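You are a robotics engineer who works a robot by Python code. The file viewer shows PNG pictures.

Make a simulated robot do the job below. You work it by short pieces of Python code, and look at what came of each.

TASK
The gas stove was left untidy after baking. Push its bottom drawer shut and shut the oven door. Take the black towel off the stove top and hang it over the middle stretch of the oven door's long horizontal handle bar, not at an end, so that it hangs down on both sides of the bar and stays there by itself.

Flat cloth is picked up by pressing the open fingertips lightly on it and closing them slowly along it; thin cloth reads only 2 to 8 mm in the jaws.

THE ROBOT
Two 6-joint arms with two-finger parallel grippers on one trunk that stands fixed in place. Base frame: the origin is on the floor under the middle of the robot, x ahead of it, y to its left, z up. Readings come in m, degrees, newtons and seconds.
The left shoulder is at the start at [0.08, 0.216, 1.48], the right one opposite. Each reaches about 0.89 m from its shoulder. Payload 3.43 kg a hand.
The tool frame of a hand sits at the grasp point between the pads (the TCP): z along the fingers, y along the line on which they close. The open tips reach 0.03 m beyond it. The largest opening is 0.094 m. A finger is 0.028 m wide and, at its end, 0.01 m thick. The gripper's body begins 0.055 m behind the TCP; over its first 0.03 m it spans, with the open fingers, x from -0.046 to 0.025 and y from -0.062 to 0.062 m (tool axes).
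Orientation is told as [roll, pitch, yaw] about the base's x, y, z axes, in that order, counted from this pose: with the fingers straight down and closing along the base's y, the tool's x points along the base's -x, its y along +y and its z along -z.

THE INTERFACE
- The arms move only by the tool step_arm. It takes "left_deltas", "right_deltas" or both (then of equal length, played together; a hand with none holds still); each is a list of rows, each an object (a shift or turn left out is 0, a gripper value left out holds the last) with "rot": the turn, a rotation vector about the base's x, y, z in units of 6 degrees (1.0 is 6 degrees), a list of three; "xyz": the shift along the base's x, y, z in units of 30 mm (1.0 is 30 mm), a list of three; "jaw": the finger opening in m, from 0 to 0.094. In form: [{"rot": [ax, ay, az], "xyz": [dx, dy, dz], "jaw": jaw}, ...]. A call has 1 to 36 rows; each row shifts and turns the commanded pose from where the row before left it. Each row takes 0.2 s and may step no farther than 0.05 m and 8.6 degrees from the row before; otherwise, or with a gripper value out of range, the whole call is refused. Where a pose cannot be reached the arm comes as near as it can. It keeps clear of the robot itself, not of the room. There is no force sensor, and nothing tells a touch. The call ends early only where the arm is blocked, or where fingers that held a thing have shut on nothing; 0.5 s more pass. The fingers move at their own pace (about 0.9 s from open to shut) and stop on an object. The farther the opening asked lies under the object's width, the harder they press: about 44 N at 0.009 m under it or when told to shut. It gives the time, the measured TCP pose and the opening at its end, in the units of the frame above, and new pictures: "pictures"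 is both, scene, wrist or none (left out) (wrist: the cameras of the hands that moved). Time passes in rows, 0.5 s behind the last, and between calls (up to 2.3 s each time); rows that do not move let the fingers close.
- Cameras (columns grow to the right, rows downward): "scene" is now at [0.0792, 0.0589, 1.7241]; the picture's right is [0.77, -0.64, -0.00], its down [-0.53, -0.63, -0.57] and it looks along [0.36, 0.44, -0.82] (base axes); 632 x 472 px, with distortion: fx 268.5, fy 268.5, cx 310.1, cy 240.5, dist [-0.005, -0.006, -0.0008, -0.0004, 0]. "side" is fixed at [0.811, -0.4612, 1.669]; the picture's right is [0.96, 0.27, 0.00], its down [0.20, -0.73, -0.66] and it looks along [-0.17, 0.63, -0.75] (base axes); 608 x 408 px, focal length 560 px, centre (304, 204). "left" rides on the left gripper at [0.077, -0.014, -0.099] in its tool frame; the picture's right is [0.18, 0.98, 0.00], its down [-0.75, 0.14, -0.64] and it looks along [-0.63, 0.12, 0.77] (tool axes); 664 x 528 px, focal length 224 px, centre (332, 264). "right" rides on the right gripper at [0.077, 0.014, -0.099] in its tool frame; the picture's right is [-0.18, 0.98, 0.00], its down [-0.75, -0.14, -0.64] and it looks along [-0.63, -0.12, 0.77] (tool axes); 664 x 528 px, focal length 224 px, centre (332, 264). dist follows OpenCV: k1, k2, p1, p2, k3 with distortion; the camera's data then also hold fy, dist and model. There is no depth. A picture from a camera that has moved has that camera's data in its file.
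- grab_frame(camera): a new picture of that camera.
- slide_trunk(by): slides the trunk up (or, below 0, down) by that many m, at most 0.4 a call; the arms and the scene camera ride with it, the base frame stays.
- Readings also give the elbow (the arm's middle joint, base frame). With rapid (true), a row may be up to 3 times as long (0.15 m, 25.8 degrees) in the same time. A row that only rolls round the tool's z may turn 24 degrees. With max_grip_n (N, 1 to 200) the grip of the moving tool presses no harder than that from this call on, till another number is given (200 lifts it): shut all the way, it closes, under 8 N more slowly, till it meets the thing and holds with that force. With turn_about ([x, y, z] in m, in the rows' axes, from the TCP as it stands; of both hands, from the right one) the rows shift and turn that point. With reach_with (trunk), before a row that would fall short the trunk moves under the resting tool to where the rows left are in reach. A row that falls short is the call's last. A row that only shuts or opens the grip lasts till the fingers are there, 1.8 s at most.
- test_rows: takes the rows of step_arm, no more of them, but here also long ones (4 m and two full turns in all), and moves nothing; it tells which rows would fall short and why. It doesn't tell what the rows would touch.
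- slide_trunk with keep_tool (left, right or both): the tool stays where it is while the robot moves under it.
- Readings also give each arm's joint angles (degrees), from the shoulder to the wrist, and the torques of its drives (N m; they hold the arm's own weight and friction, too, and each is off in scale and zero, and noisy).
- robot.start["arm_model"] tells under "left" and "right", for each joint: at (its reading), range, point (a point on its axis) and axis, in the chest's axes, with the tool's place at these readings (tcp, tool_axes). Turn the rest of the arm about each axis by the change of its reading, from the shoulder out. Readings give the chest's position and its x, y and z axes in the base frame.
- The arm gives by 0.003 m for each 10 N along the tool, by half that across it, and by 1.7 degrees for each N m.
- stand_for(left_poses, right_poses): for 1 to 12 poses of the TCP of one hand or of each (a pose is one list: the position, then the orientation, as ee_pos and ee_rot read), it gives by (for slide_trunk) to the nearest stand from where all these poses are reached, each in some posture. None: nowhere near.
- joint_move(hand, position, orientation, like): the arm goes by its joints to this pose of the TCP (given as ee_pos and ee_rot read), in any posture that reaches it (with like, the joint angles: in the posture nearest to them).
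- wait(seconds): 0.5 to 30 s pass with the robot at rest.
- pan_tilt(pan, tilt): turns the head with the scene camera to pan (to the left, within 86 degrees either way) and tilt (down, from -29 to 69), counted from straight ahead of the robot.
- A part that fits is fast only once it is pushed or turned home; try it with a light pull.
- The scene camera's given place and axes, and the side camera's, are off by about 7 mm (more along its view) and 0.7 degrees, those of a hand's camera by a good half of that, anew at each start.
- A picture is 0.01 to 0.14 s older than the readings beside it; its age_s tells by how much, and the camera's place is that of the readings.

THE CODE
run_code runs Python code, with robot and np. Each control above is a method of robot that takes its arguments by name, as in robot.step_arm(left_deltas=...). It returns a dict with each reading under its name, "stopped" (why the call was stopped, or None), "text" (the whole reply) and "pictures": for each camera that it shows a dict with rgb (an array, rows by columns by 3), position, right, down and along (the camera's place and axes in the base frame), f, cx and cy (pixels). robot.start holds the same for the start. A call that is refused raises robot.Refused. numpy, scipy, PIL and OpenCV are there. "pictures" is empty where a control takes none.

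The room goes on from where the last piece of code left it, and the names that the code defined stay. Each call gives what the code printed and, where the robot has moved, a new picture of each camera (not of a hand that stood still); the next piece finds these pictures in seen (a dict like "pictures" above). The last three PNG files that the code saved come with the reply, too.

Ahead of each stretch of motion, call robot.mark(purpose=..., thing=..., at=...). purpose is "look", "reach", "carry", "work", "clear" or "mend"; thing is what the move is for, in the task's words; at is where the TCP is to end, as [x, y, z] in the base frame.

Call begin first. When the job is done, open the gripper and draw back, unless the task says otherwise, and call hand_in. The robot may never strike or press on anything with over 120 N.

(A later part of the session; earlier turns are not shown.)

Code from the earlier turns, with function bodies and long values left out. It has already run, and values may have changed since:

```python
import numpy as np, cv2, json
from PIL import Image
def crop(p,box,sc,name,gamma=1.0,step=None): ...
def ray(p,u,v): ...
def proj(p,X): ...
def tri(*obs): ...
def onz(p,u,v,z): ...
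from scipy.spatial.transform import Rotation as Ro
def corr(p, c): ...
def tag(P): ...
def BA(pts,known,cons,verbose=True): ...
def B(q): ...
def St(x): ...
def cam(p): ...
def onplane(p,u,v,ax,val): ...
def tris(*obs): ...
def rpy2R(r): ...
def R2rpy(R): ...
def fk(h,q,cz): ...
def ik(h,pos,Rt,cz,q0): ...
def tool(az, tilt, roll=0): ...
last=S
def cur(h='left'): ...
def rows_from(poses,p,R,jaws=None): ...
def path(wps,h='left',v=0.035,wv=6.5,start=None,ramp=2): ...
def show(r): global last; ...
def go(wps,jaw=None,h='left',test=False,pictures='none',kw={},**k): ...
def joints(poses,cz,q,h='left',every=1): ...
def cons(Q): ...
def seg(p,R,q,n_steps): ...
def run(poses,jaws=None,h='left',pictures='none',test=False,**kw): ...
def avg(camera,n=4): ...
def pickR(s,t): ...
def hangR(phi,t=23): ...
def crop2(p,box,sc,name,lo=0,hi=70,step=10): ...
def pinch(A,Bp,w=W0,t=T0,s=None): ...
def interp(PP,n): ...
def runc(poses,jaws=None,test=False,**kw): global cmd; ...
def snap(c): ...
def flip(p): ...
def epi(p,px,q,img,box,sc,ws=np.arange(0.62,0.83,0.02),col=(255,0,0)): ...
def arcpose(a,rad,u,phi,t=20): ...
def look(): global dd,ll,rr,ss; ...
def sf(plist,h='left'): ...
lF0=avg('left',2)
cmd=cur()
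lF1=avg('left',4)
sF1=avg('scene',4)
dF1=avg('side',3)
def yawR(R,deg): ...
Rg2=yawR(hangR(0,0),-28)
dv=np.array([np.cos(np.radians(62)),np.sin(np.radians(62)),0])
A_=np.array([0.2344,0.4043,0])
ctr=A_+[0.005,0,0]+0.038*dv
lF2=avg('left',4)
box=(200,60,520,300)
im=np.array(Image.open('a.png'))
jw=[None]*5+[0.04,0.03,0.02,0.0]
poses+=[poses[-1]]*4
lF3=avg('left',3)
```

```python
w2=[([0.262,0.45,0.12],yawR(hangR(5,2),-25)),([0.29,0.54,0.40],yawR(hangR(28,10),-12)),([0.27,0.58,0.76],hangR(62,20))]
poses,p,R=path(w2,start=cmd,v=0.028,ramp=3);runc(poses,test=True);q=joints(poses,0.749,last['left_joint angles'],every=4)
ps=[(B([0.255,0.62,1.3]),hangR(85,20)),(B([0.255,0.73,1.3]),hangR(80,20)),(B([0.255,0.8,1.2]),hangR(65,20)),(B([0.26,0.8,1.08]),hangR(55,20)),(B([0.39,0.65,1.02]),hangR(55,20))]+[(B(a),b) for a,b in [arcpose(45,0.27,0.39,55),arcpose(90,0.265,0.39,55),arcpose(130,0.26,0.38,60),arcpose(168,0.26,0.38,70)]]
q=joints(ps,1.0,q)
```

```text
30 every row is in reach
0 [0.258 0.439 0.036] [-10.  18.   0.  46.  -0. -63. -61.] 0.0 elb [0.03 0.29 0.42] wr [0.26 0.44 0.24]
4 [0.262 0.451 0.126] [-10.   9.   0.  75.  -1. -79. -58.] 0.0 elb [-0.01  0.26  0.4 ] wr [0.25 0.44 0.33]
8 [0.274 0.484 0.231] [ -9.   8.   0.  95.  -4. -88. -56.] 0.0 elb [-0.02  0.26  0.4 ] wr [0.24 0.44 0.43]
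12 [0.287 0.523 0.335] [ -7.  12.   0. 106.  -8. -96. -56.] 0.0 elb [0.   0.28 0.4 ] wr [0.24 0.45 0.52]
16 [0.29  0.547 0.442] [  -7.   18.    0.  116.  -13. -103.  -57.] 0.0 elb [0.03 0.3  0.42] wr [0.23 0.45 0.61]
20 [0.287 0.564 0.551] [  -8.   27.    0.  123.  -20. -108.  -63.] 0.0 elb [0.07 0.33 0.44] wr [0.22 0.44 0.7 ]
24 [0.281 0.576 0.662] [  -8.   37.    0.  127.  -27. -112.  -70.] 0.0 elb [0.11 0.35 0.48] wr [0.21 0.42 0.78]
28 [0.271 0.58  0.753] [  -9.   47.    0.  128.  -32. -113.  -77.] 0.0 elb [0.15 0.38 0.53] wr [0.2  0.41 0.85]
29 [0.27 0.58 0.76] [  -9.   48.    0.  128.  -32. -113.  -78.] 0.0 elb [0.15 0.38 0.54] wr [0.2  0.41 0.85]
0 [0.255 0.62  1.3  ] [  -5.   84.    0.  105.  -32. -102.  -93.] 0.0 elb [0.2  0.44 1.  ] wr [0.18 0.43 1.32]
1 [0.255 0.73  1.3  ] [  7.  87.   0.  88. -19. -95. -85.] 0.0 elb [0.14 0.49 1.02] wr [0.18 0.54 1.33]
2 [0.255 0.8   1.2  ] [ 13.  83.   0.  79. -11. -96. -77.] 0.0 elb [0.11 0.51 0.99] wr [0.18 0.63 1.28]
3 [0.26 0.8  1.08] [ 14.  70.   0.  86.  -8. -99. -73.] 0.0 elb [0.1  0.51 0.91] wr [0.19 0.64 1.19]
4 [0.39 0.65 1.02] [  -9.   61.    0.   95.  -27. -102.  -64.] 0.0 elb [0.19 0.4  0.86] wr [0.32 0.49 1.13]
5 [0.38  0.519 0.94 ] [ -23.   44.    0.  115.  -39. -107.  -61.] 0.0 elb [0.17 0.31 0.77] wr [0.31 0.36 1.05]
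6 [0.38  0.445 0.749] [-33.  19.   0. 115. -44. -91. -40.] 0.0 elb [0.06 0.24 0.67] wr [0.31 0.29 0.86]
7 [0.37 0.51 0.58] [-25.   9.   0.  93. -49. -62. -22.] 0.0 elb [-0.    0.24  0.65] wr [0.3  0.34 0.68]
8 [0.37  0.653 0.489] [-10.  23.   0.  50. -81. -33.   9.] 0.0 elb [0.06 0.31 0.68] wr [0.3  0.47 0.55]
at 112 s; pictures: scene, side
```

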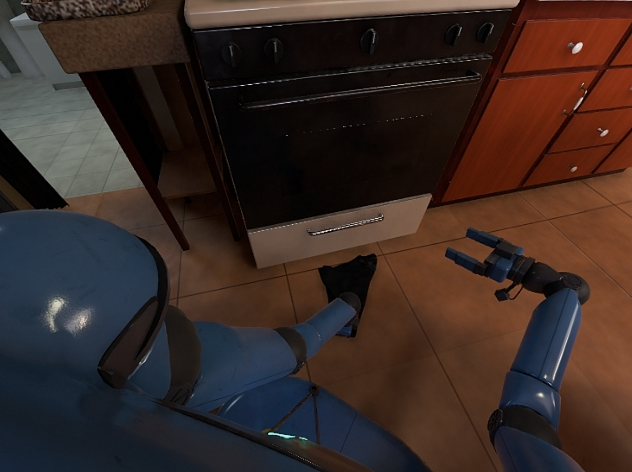

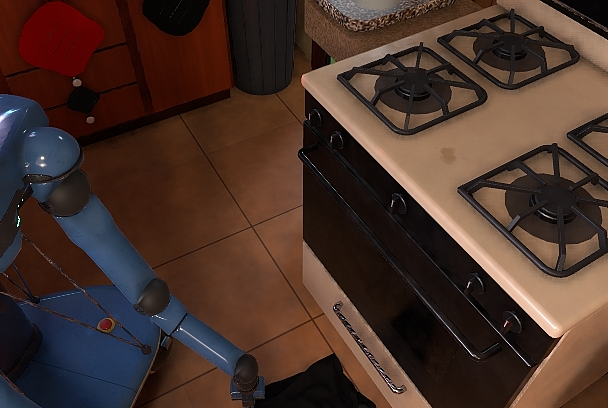

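```python
robot.mark(purpose='mend',thing='black towel, lifted back towards the handle bar',at=list(B([0.27,0.58,1.01])))
r=runc(poses)
dG0=snap('side');rG0=flip(snap('right'));sG0=snap('scene')
if r['stopped'] is None and r['left_opening']>0.0008:
    r=robot.slide_trunk(by=0.25);show(r);cmd=(cmd[0]+[0,0,0.25],cmd[1])
rr=flip(snap('right'));dd=snap('side');ss=snap('scene');ll=snap('left')
crop2(rr,(100,227,400,527),3.5,'a.png',0,70,20)
crop2(dd,(180,100,400,340),4.4,'b.png',0,70,20)
crop2(ss,(240,40,440,320),3.8,'c.png',0,70,20)
```

```text
stopped None t 118.8 L stove [0.2684 0.5812 0.7571] rot [63.3, -9.1, -61.6] open 0.0026 
 q [-8.8, 47.8, 0.0, 128.6, -32.0, -113.1, -77.7] tq [0.61, 18.6, -0.04, 3.01, -0.06, 1.11, 0.16] chest [0.0001, -0.0008, 0.75]
aim [0.27 0.58 0.76]
stopped None t 122.5 L stove [0.2702 0.5809 1.0065] rot [63.3, -9.1, -61.6] open 0.0026 
 q [-8.9, 47.8, 0.0, 128.7, -32.0, -113.2, -77.8] tq [0.71, 19.12, -0.23, 2.43, -0.03, 1.07, 0.1] chest [0.0002, -0.0004, 0.9994]
at 123 s; pictures: scene, right, left, side, a.png, b.png, c.png
```

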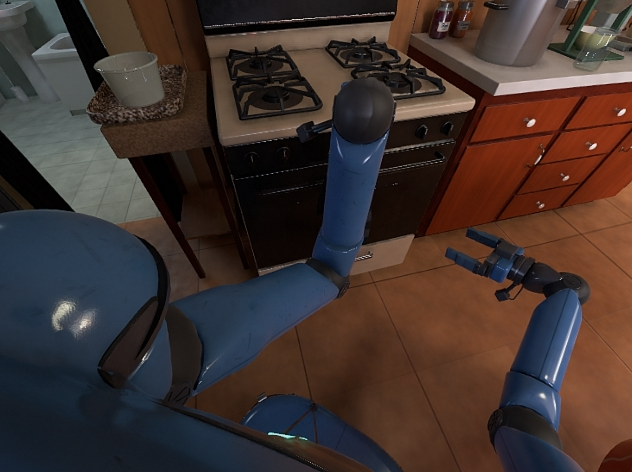

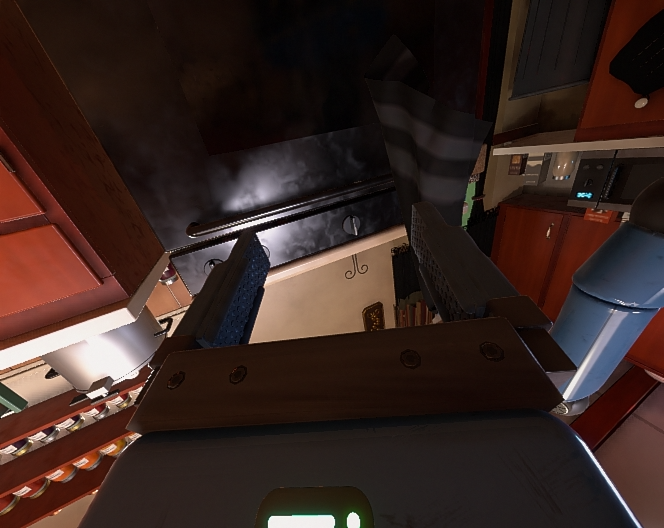

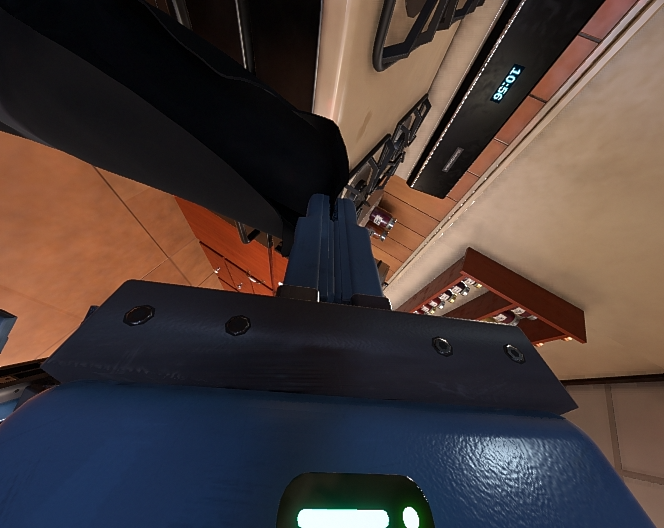

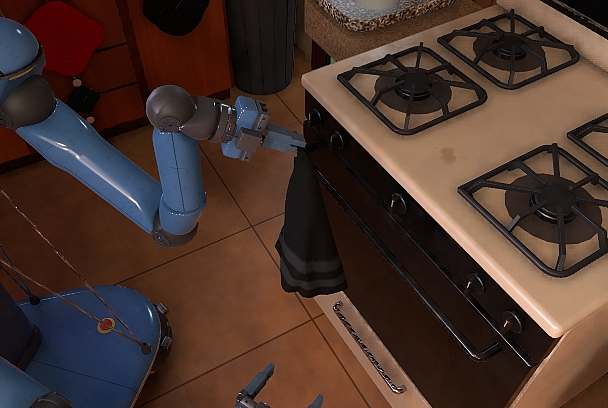

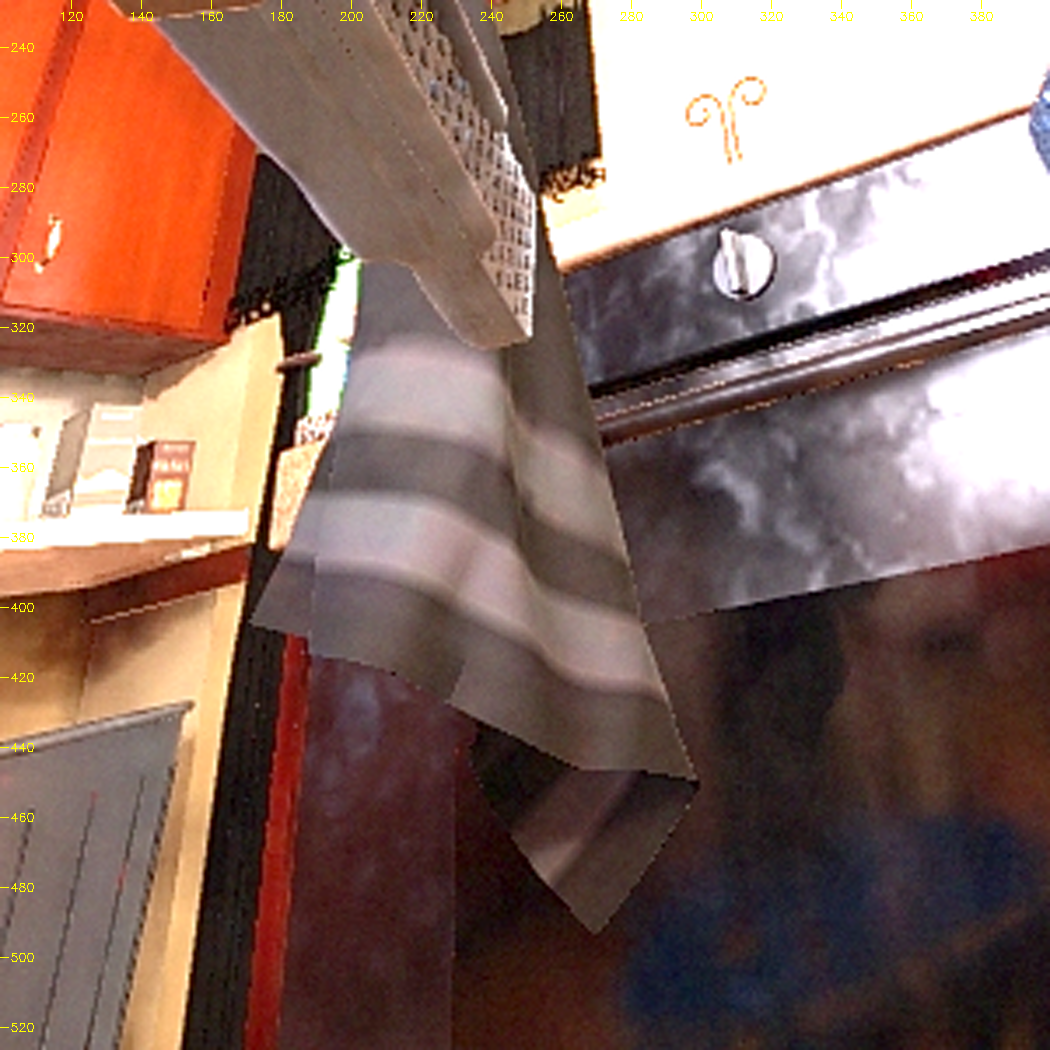

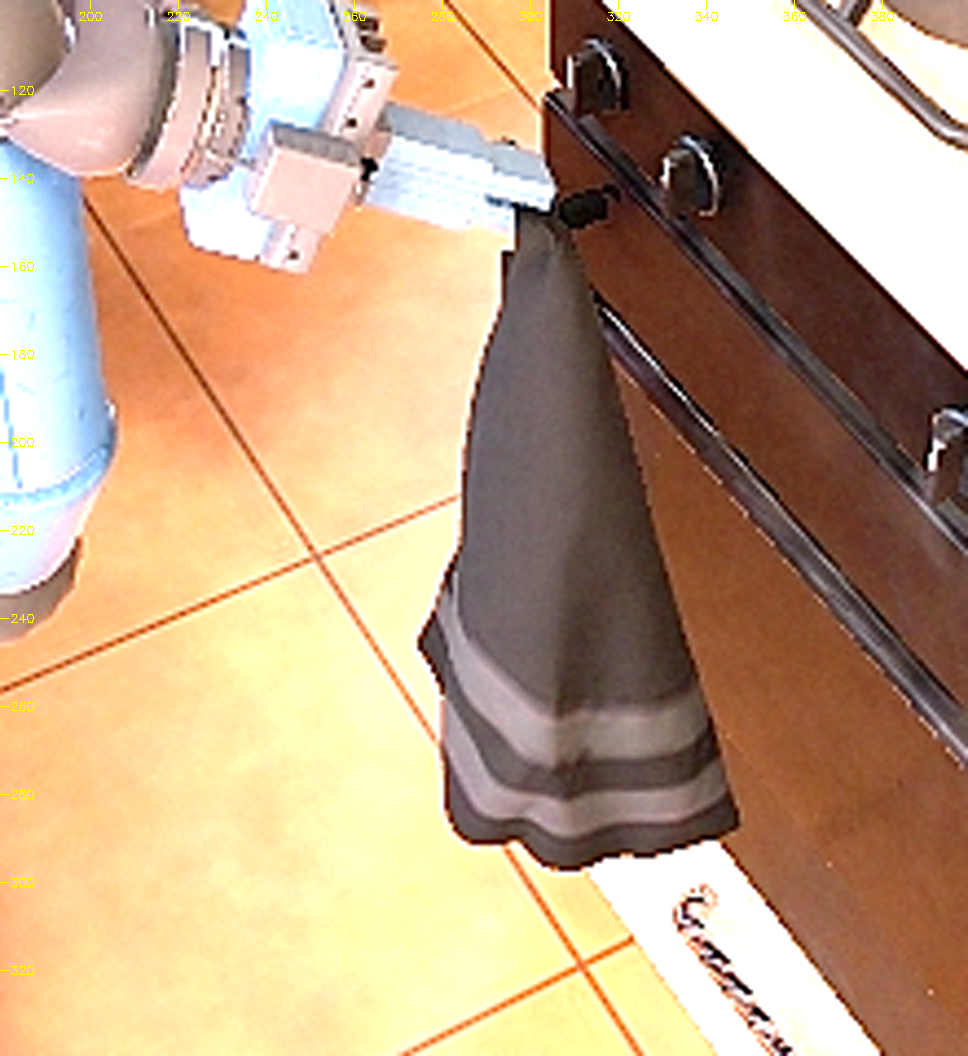

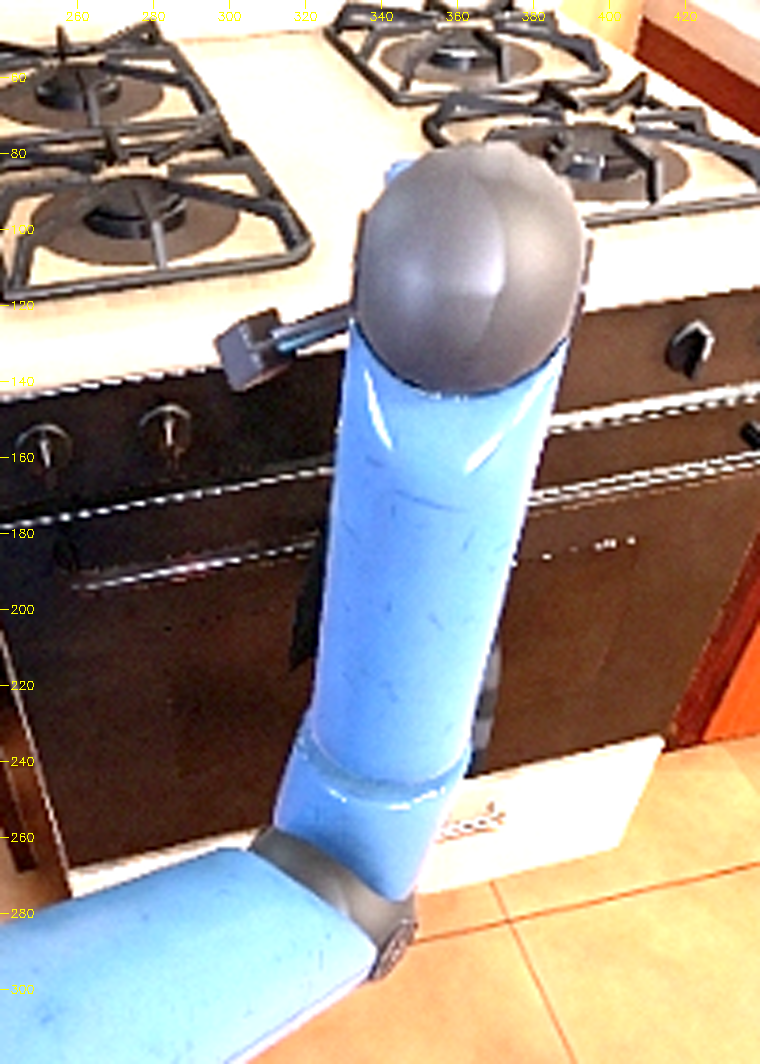

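```python
print('pinch',St(cur()[0]+0.03*cur()[1][:,2]))
print('striped side corner',tris((rr,171,405),(dd,274,245)))
print('right fold',tris((rr,299,450),(dd,347.5,287)))
box=(250,200,380,320);crop2(dd,box,8,'a.png',0,70,10);im=np.array(Image.open('a.png'))
for px,col in [((270,493),(255,0,0)),((265,446),(0,255,0)),((228,427),(0,255,255)),((205,416),(255,255,0)),((188,413),(80,160,255))]:
    epi(rr,px,dd,im,box,8,ws=np.arange(0.52,0.69,0.02),col=col);print(px,[onplane(rr,*px,1,w).round(3) for w in (0.54,0.58,0.62,0.66)])
Image.fromarray(im).save('a.png')
crop2(dG0,(200,150,400,400),4,'b.png',0,70,20)
crop2(ll,(0,0,400,300),2.8,'c.png',0,40,20)
```

```text
pinch [0.2806 0.6057 0.9932]
striped side corner (array([0.2296, 0.565 , 0.6703]), [0.002, 0.002])
right fold (array([0.3581, 0.6807, 0.5764]), [0.0019, 0.0019])
(270, 493) [array([0.412, 0.54 , 0.578]), array([0.381, 0.58 , 0.565]), array([0.351, 0.62 , 0.551]), array([0.32 , 0.66 , 0.538])]
(265, 446) [array([0.408, 0.54 , 0.613]), array([0.377, 0.58 , 0.606]), array([0.346, 0.62 , 0.598]), array([0.315, 0.66 , 0.591])]
(228, 427) [array([0.361, 0.54 , 0.634]), array([0.322, 0.58 , 0.631]), array([0.282, 0.62 , 0.627]), array([0.243, 0.66 , 0.623])]
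(205, 416) [array([0.326, 0.54 , 0.649]), array([0.281, 0.58 , 0.648]), array([0.236, 0.62 , 0.647]), array([0.191, 0.66 , 0.645])]
(188, 413) [array([0.299, 0.54 , 0.656]), array([0.249, 0.58 , 0.656]), array([0.199, 0.62 , 0.656]), array([0.149, 0.66 , 0.655])]
at 123 s; pictures: a.png, b.png, c.png
```

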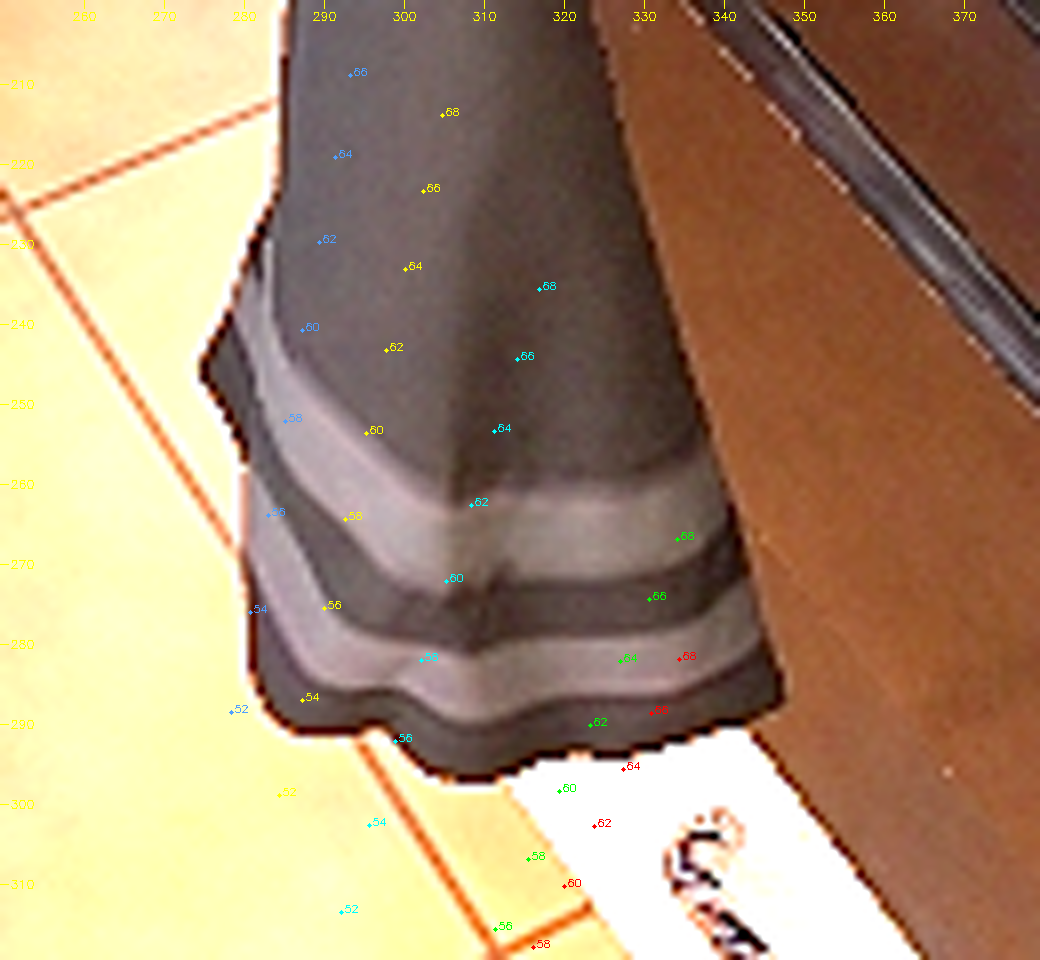

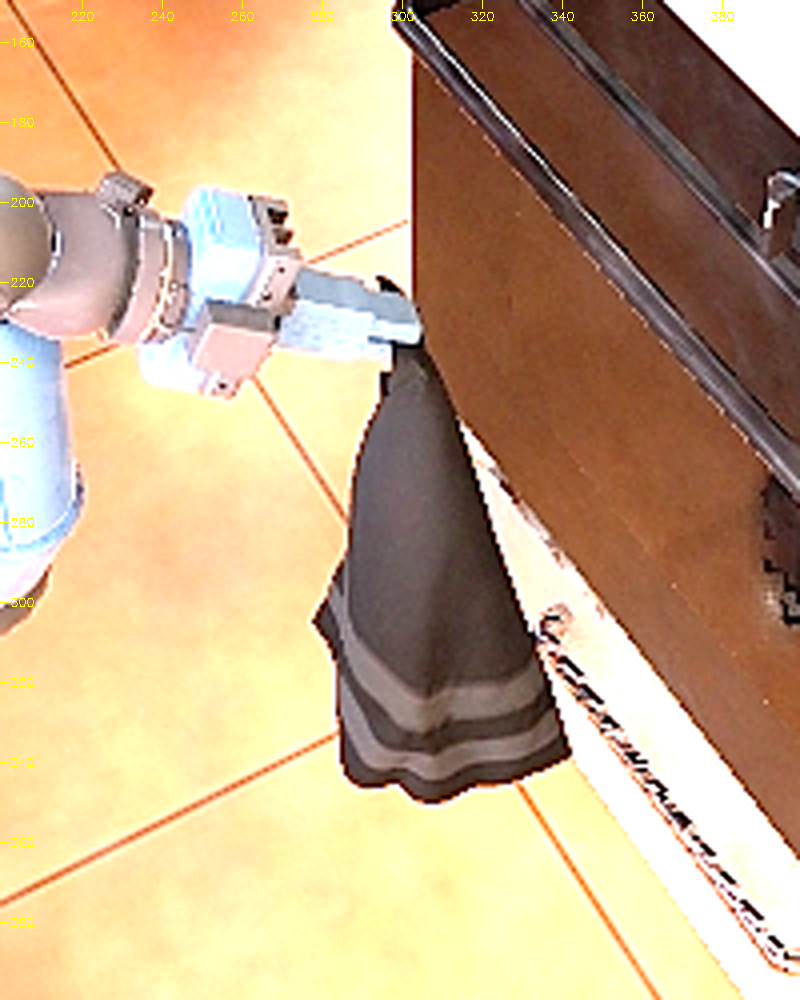

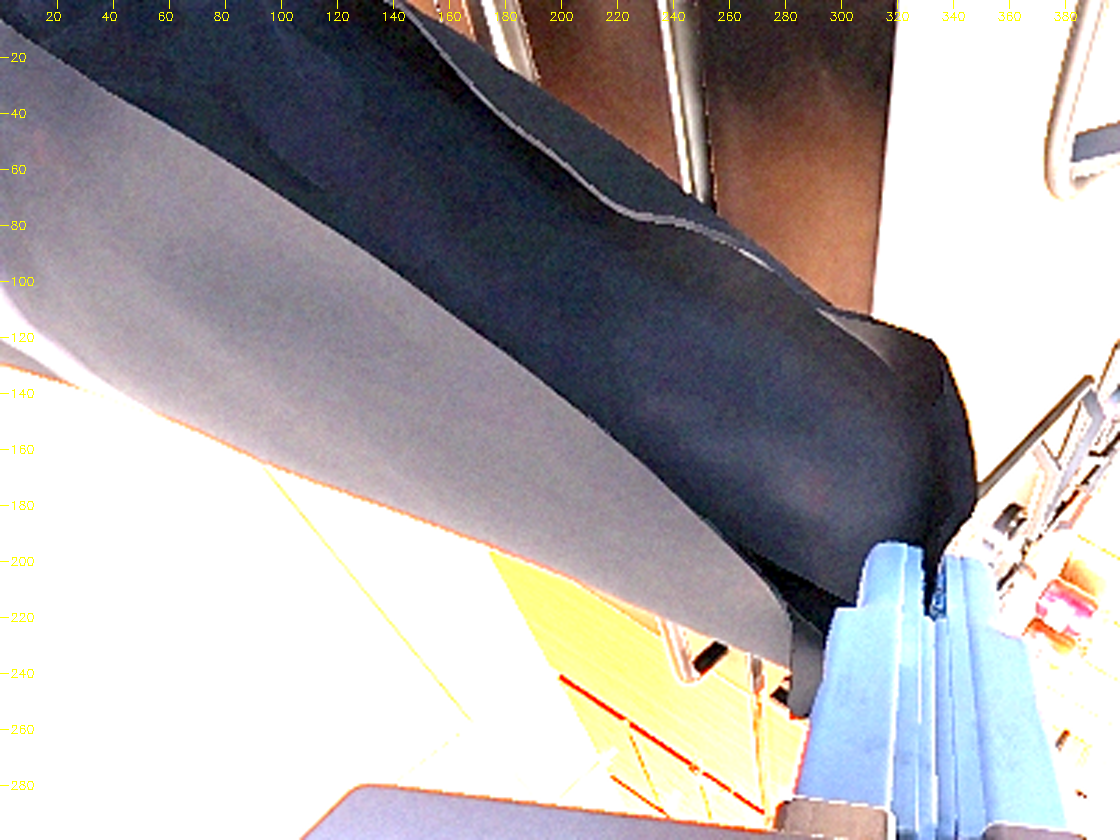

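```python
def HR(phi,t=15,roll=-190): return hangR(phi,t)@Ro.from_euler('z',roll,degrees=True).as_matrix()
n=29;wt=np.array([min(1,(i+1)/4,(n-i)/4) for i in range(n)]);ts=np.cumsum(wt)/wt.sum()
pa=St(cmd[0]);pb=np.array([0.255,0.645,1.25])
poses=[(B(pa+(pb-pa)*np.array([x,x**3,x])),HR(62+10*x,20-5*x,-190*x)) for x in ts]
runc(poses,test=True);q=joints(poses,1.0,last['left_joint angles'],every=4)
```

```text
29 left hand would fall short: row 11 (row 11: joint 5 at its end (1 is at the shoulder); short by 0.006 m and 4.0 degrees; another posture of the arm reaches the last pose; with reach_with the robot looks for a place from which the rows are in reach)
0 [0.27  0.58  1.012] [  -9.   48.    0.  128.  -32. -113.  -76.] 0.0 elb [0.15 0.38 0.79] wr [0.2  0.41 1.1 ]
4 [0.268 0.58  1.042] [  -9.   53.    0.  127.  -34. -115.  -55.] 0.0 elb [0.17 0.39 0.81] wr [0.2  0.41 1.13]
7 [0.266 0.581 1.07 ] [ -10.   57.    0.  125.  -36. -115.  -35.] 0.011 elb [0.18 0.39 0.83] wr [0.2  0.41 1.15]
8 [0.266 0.582 1.079] [ -10.   58.    0.  124.  -37. -115.  -28.] 0.014 elb [0.18 0.39 0.84] wr [0.2  0.4  1.16]
9 [0.265 0.582 1.088] [ -10.   59.    0.  124.  -38. -115.  -22.] 0.017 elb [0.19 0.39 0.85] wr [0.2  0.4  1.17]
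10 [0.265 0.583 1.098] [ -10.   61.    0.  123.  -38. -115.  -15.] 0.019 elb [0.19 0.4  0.85] wr [0.2  0.4  1.17]
11 [0.264 0.584 1.107] [ -10.   62.    0.  122.  -38. -115.   -8.] 0.02 elb [0.19 0.4  0.86] wr [0.2  0.41 1.18]
12 [0.263 0.586 1.116] [ -10.   63.    0.  121.  -39. -115.   -2.] 0.021 elb [0.19 0.4  0.87] wr [0.2  0.41 1.19]
13 [0.263 0.587 1.125] [ -10.   65.    0.  120.  -39. -115.    5.] 0.02 elb [0.2  0.4  0.88] wr [0.2  0.41 1.2 ]
14 [0.262 0.589 1.135] [ -10.   66.    0.  119.  -39. -115.   12.] 0.019 elb [0.2  0.4  0.89] wr [0.2  0.41 1.21]
15 [0.262 0.591 1.144] [  -9.   67.    0.  118.  -39. -115.   19.] 0.018 elb [0.2  0.41 0.9 ] wr [0.2  0.41 1.22]
16 [0.261 0.594 1.153] [  -9.   69.    0.  117.  -39. -115.   26.] 0.015 elb [0.2  0.41 0.9 ] wr [0.2  0.41 1.22]
17 [0.26  0.597 1.162] [  -9.   70.    0.  116.  -39. -115.   33.] 0.012 elb [0.2  0.41 0.91] wr [0.2  0.41 1.23]
20 [0.259 0.607 1.19 ] [  -7.   75.    0.  112.  -38. -115.   54.] 0.0 elb [0.2  0.42 0.94] wr [0.2  0.42 1.26]
24 [0.256 0.628 1.227] [  -5.   80.    0.  105.  -37. -112.   84.] 0.0 elb [0.19 0.44 0.97] wr [0.2  0.44 1.29]
28 [0.255 0.645 1.25 ] [  -3.   83.    0.  101.  -35. -110.  103.] 0.0 elb [0.19 0.45 0.99] wr [0.2  0.46 1.31]
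at 123 s; pictures: scene, side
```

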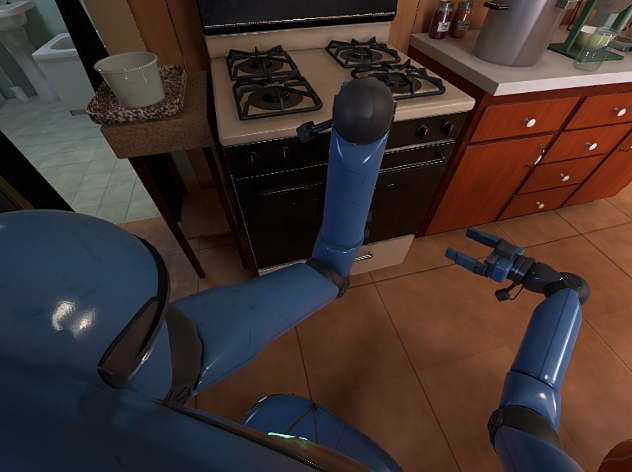

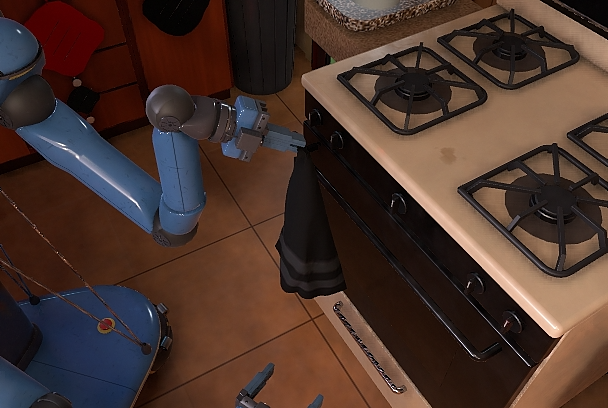

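```python
poses=[(B(pa+(pb-pa)*np.array([x,x**1.5,x])),HR(62+9*np.sin(x*np.pi/2),20-2*x,-190*x)) for x in ts]
tx=robot.test_rows(left_deltas=rows_from(poses,*cmd))['text'];print(tx)
def look(br=(130,200,400,450),bd=(240,0,460,260)):
    global rr,dd,ss,ll
    rr=flip(snap('right'));dd=snap('side');ss=snap('scene');ll=snap('left')
    crop2(rr,br,4,'a.png',0,70,20)
    crop2(dd,bd,4,'b.png',0,70,20)
    crop2(ll,(0,0,664,330),1.7,'c.png',0,60,40)
if tx.startswith('every'):
    robot.mark(purpose='mend',thing='black towel, carried above the handle bar',at=list(poses[-1][0]))
    r=runc(poses);look()
```

```text
every row is in reach
stopped None t 129.5 L stove [0.2545 0.644  1.2465] rot [-71.3, 15.4, 122.9] open 0.0026 
 q [-2.0, 82.9, 0.0, 101.6, -30.7, -111.9, 103.7] tq [0.19, 21.3, 0.19, 1.96, -0.01, 1.28, 0.19] chest [-0.0001, -0.0004, 0.9994]
aim [0.255 0.645 1.25 ]
at 130 s; pictures: scene, left, side, a.png, b.png, c.png
```

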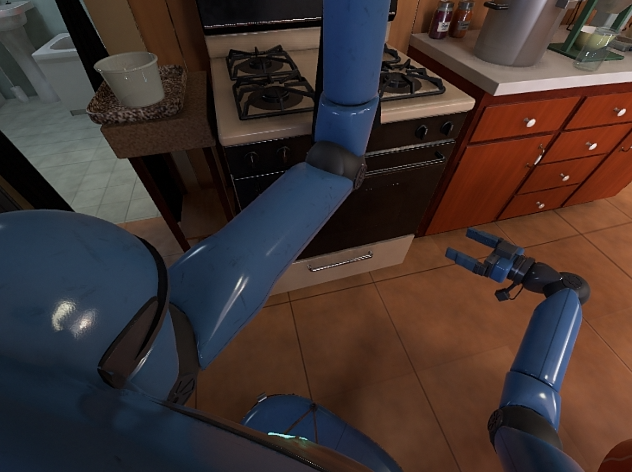

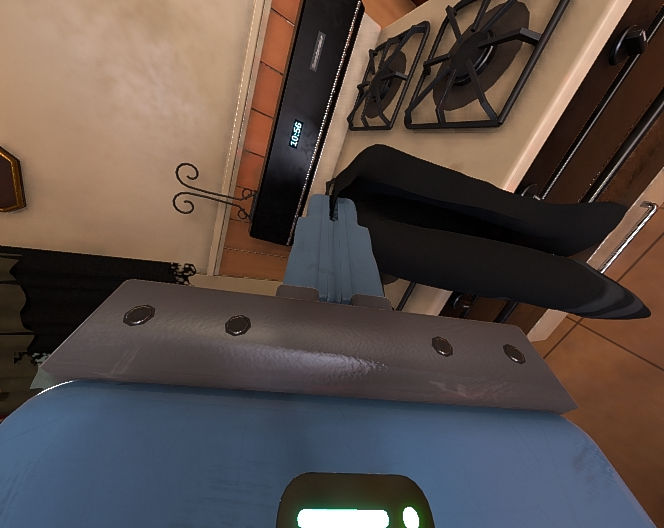

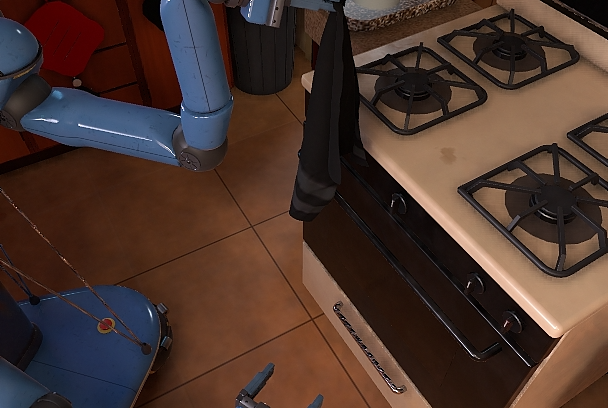

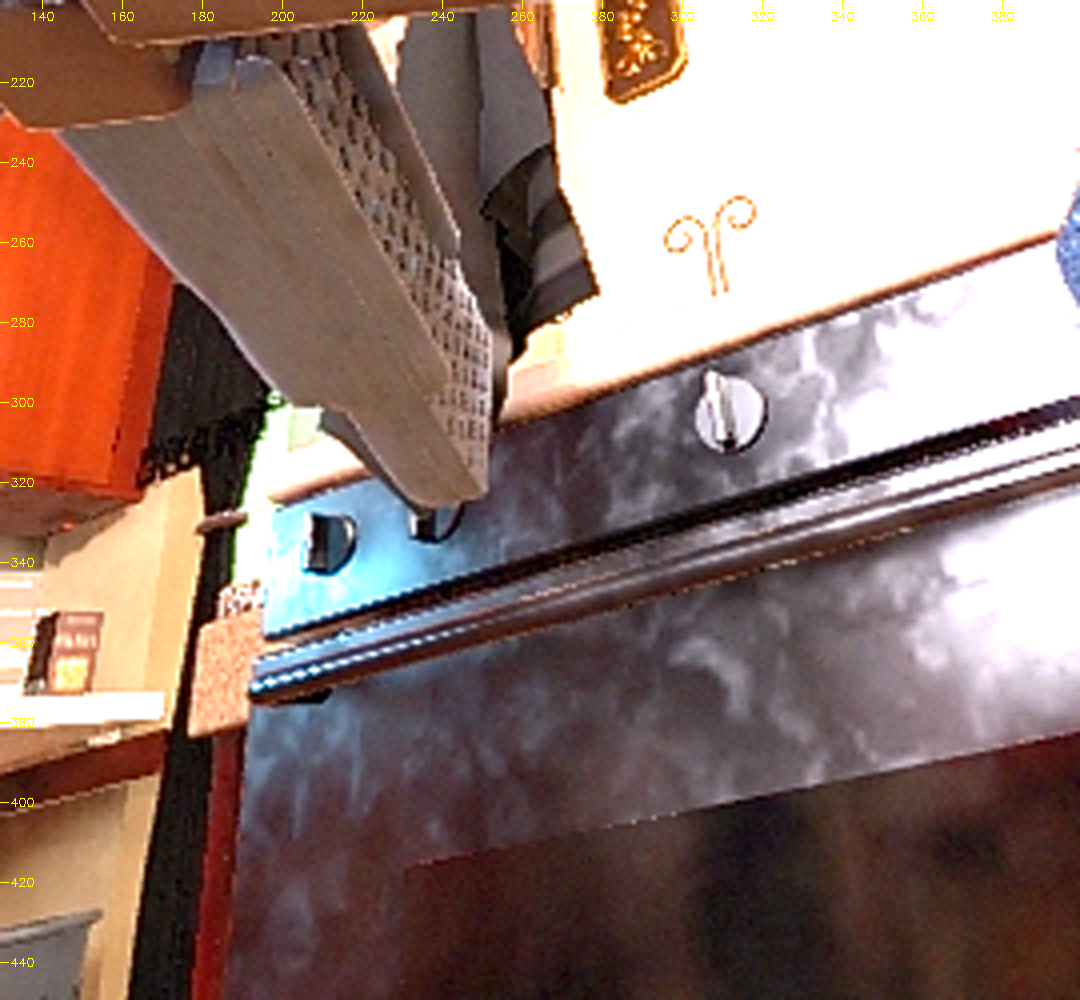

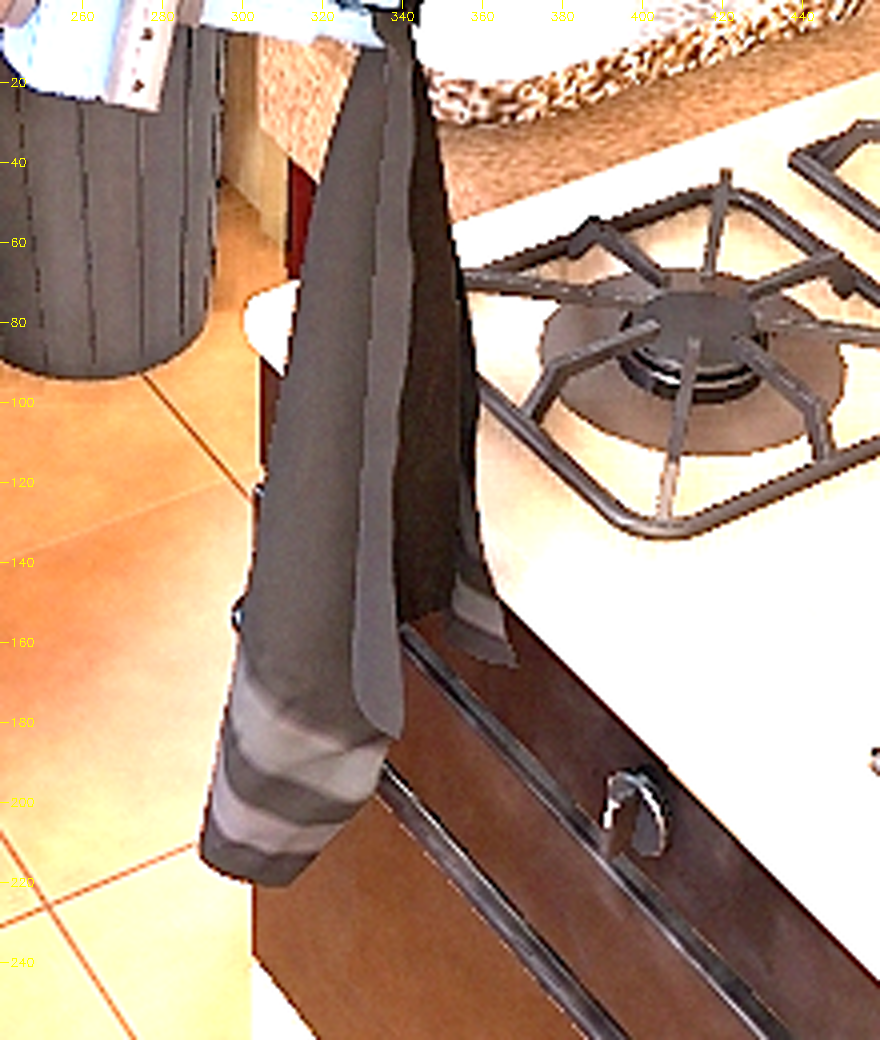

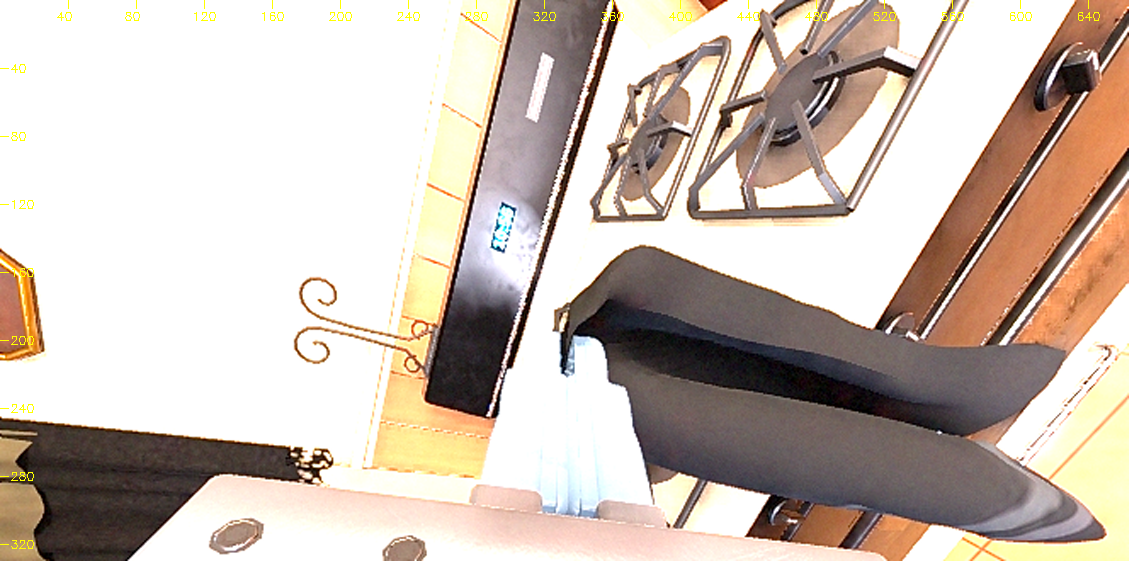

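```python
look((170,190,330,380),(270,100,400,240))
crop2(ll,(440,150,664,350),5,'c.png',0,50,20)
print('striped corner',tris((rr,279,273),(dd,368.5,166)))
print('plain corner',tris((rr,250,252),(dd,339,184),(ll,626,205)))
print('tip',tris((ll,650,315),(dd,311,221)),tris((ll,650,315),(dd,298,218)))
```

```text
striped corner (array([0.3201, 0.7318, 0.9069]), [0.0022, 0.0022])
plain corner (array([0.3434, 0.6377, 0.9235]), [0.0229, 0.0081, 0.0196])
tip (array([0.2764, 0.6027, 0.7778]), [0.0222, 0.0222]) (array([0.2699, 0.5909, 0.7883]), [0.0091, 0.0091])
at 131 s; pictures: a.png, b.png, c.png
```

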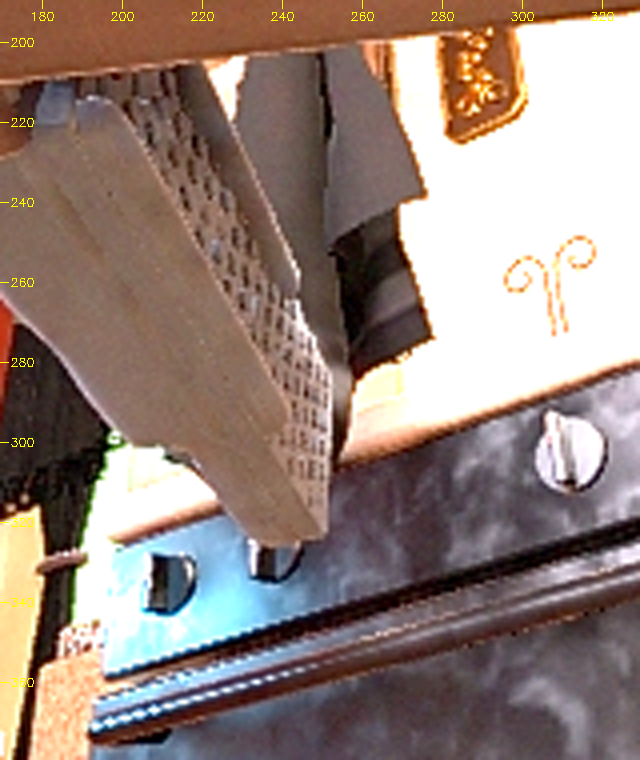

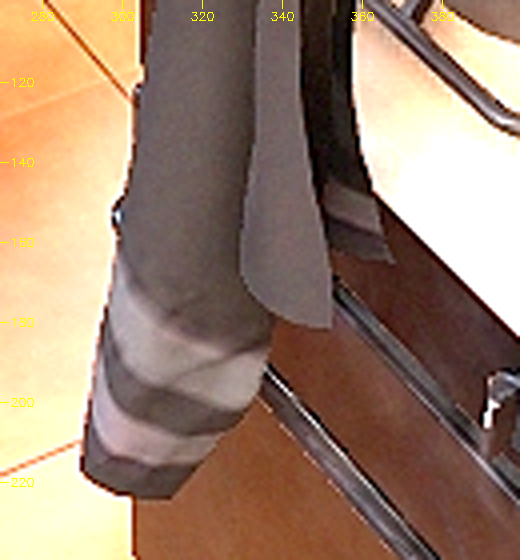

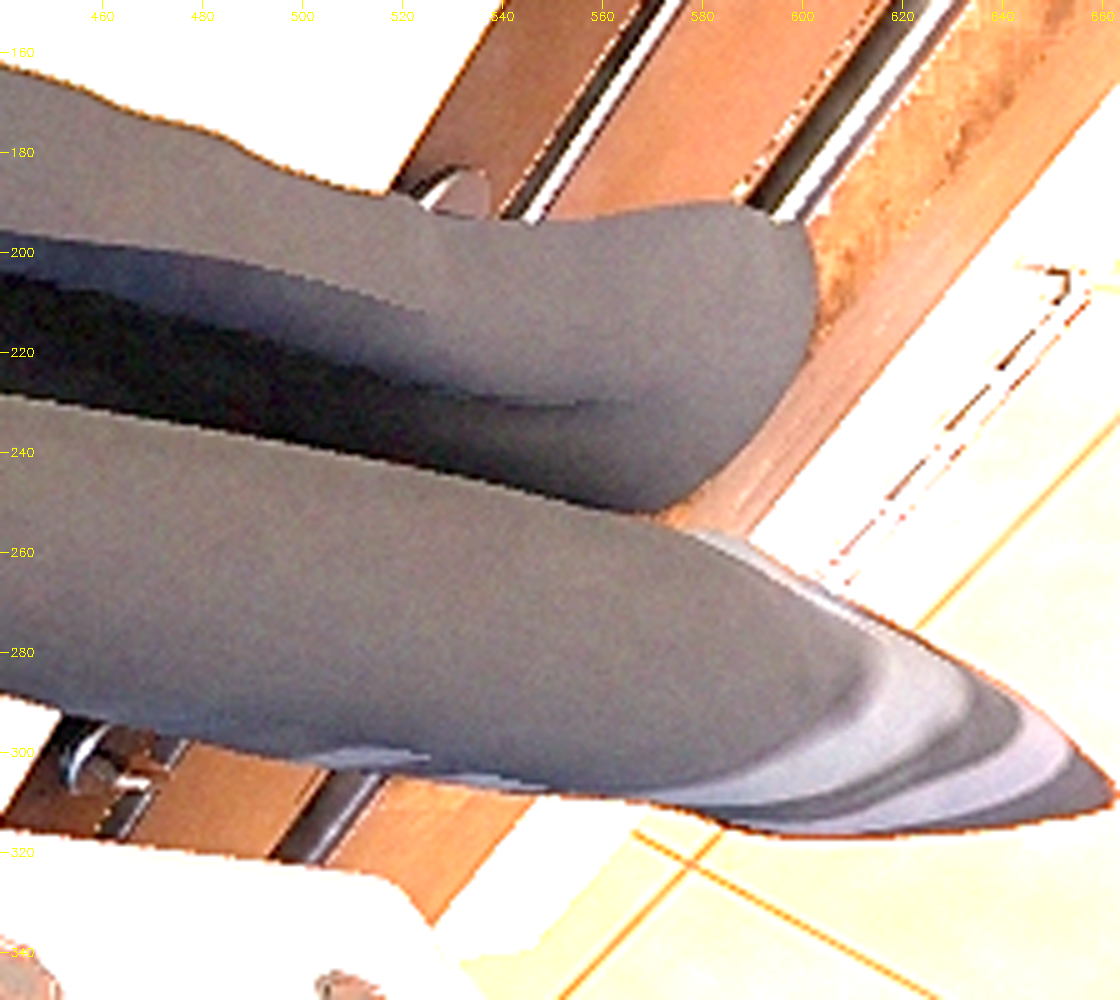

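```python
print('pinch',St(cur()[0]+0.03*cur()[1][:,2]))
print('plain corner',tris((rr,276,238.5),(dd,352,181)))
print('striped corner',tris((rr,278,274),(dd,368.5,165)))
print('tip',tris((ll,663,309),(dd,312,224)))
print('front bulge',tris((ll,600,317),(dd,289,214)))
```

```text
pinch [0.2637 0.671  1.2372]
plain corner (array([0.3665, 0.6583, 0.9472]), [0.0021, 0.0021])
striped corner (array([0.3166, 0.7336, 0.906 ]), [0.0016, 0.0016])
tip (array([0.2891, 0.5978, 0.7844]), [0.0216, 0.0216])
front bulge (array([0.2293, 0.6125, 0.7495]), [0.0082, 0.0082])
at 131 s; pictures: none, as the robot has not moved
```

```python
w2=[([0.25,0.68,1.23],HR(70,18)),([0.247,0.76,1.226],HR(66,18)),([0.245,0.83,1.22],HR(62,18))]
poses,p,R=path(w2,start=cmd,v=0.016,wv=5,ramp=2)
robot.mark(purpose='mend',thing='black towel, carried over the gap behind the handle bar',at=list(poses[-1][0]))
r=runc(poses);look((170,190,350,380),(280,30,440,230))
```

```text
stopped None t 134.0 L stove [0.2449 0.8306 1.2165] rot [-62.1, 17.1, 125.5] open 0.0026 
 q [15.3, 89.1, 0.0, 67.7, -10.2, -93.7, 113.6] tq [0.14, 24.56, 0.15, 5.41, -0.1, 1.15, 0.18] chest [-0.0001, -0.0003, 0.9994]
aim [0.245 0.83  1.22 ]
at 134 s; pictures: scene, left, side, a.png, b.png, c.png
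```

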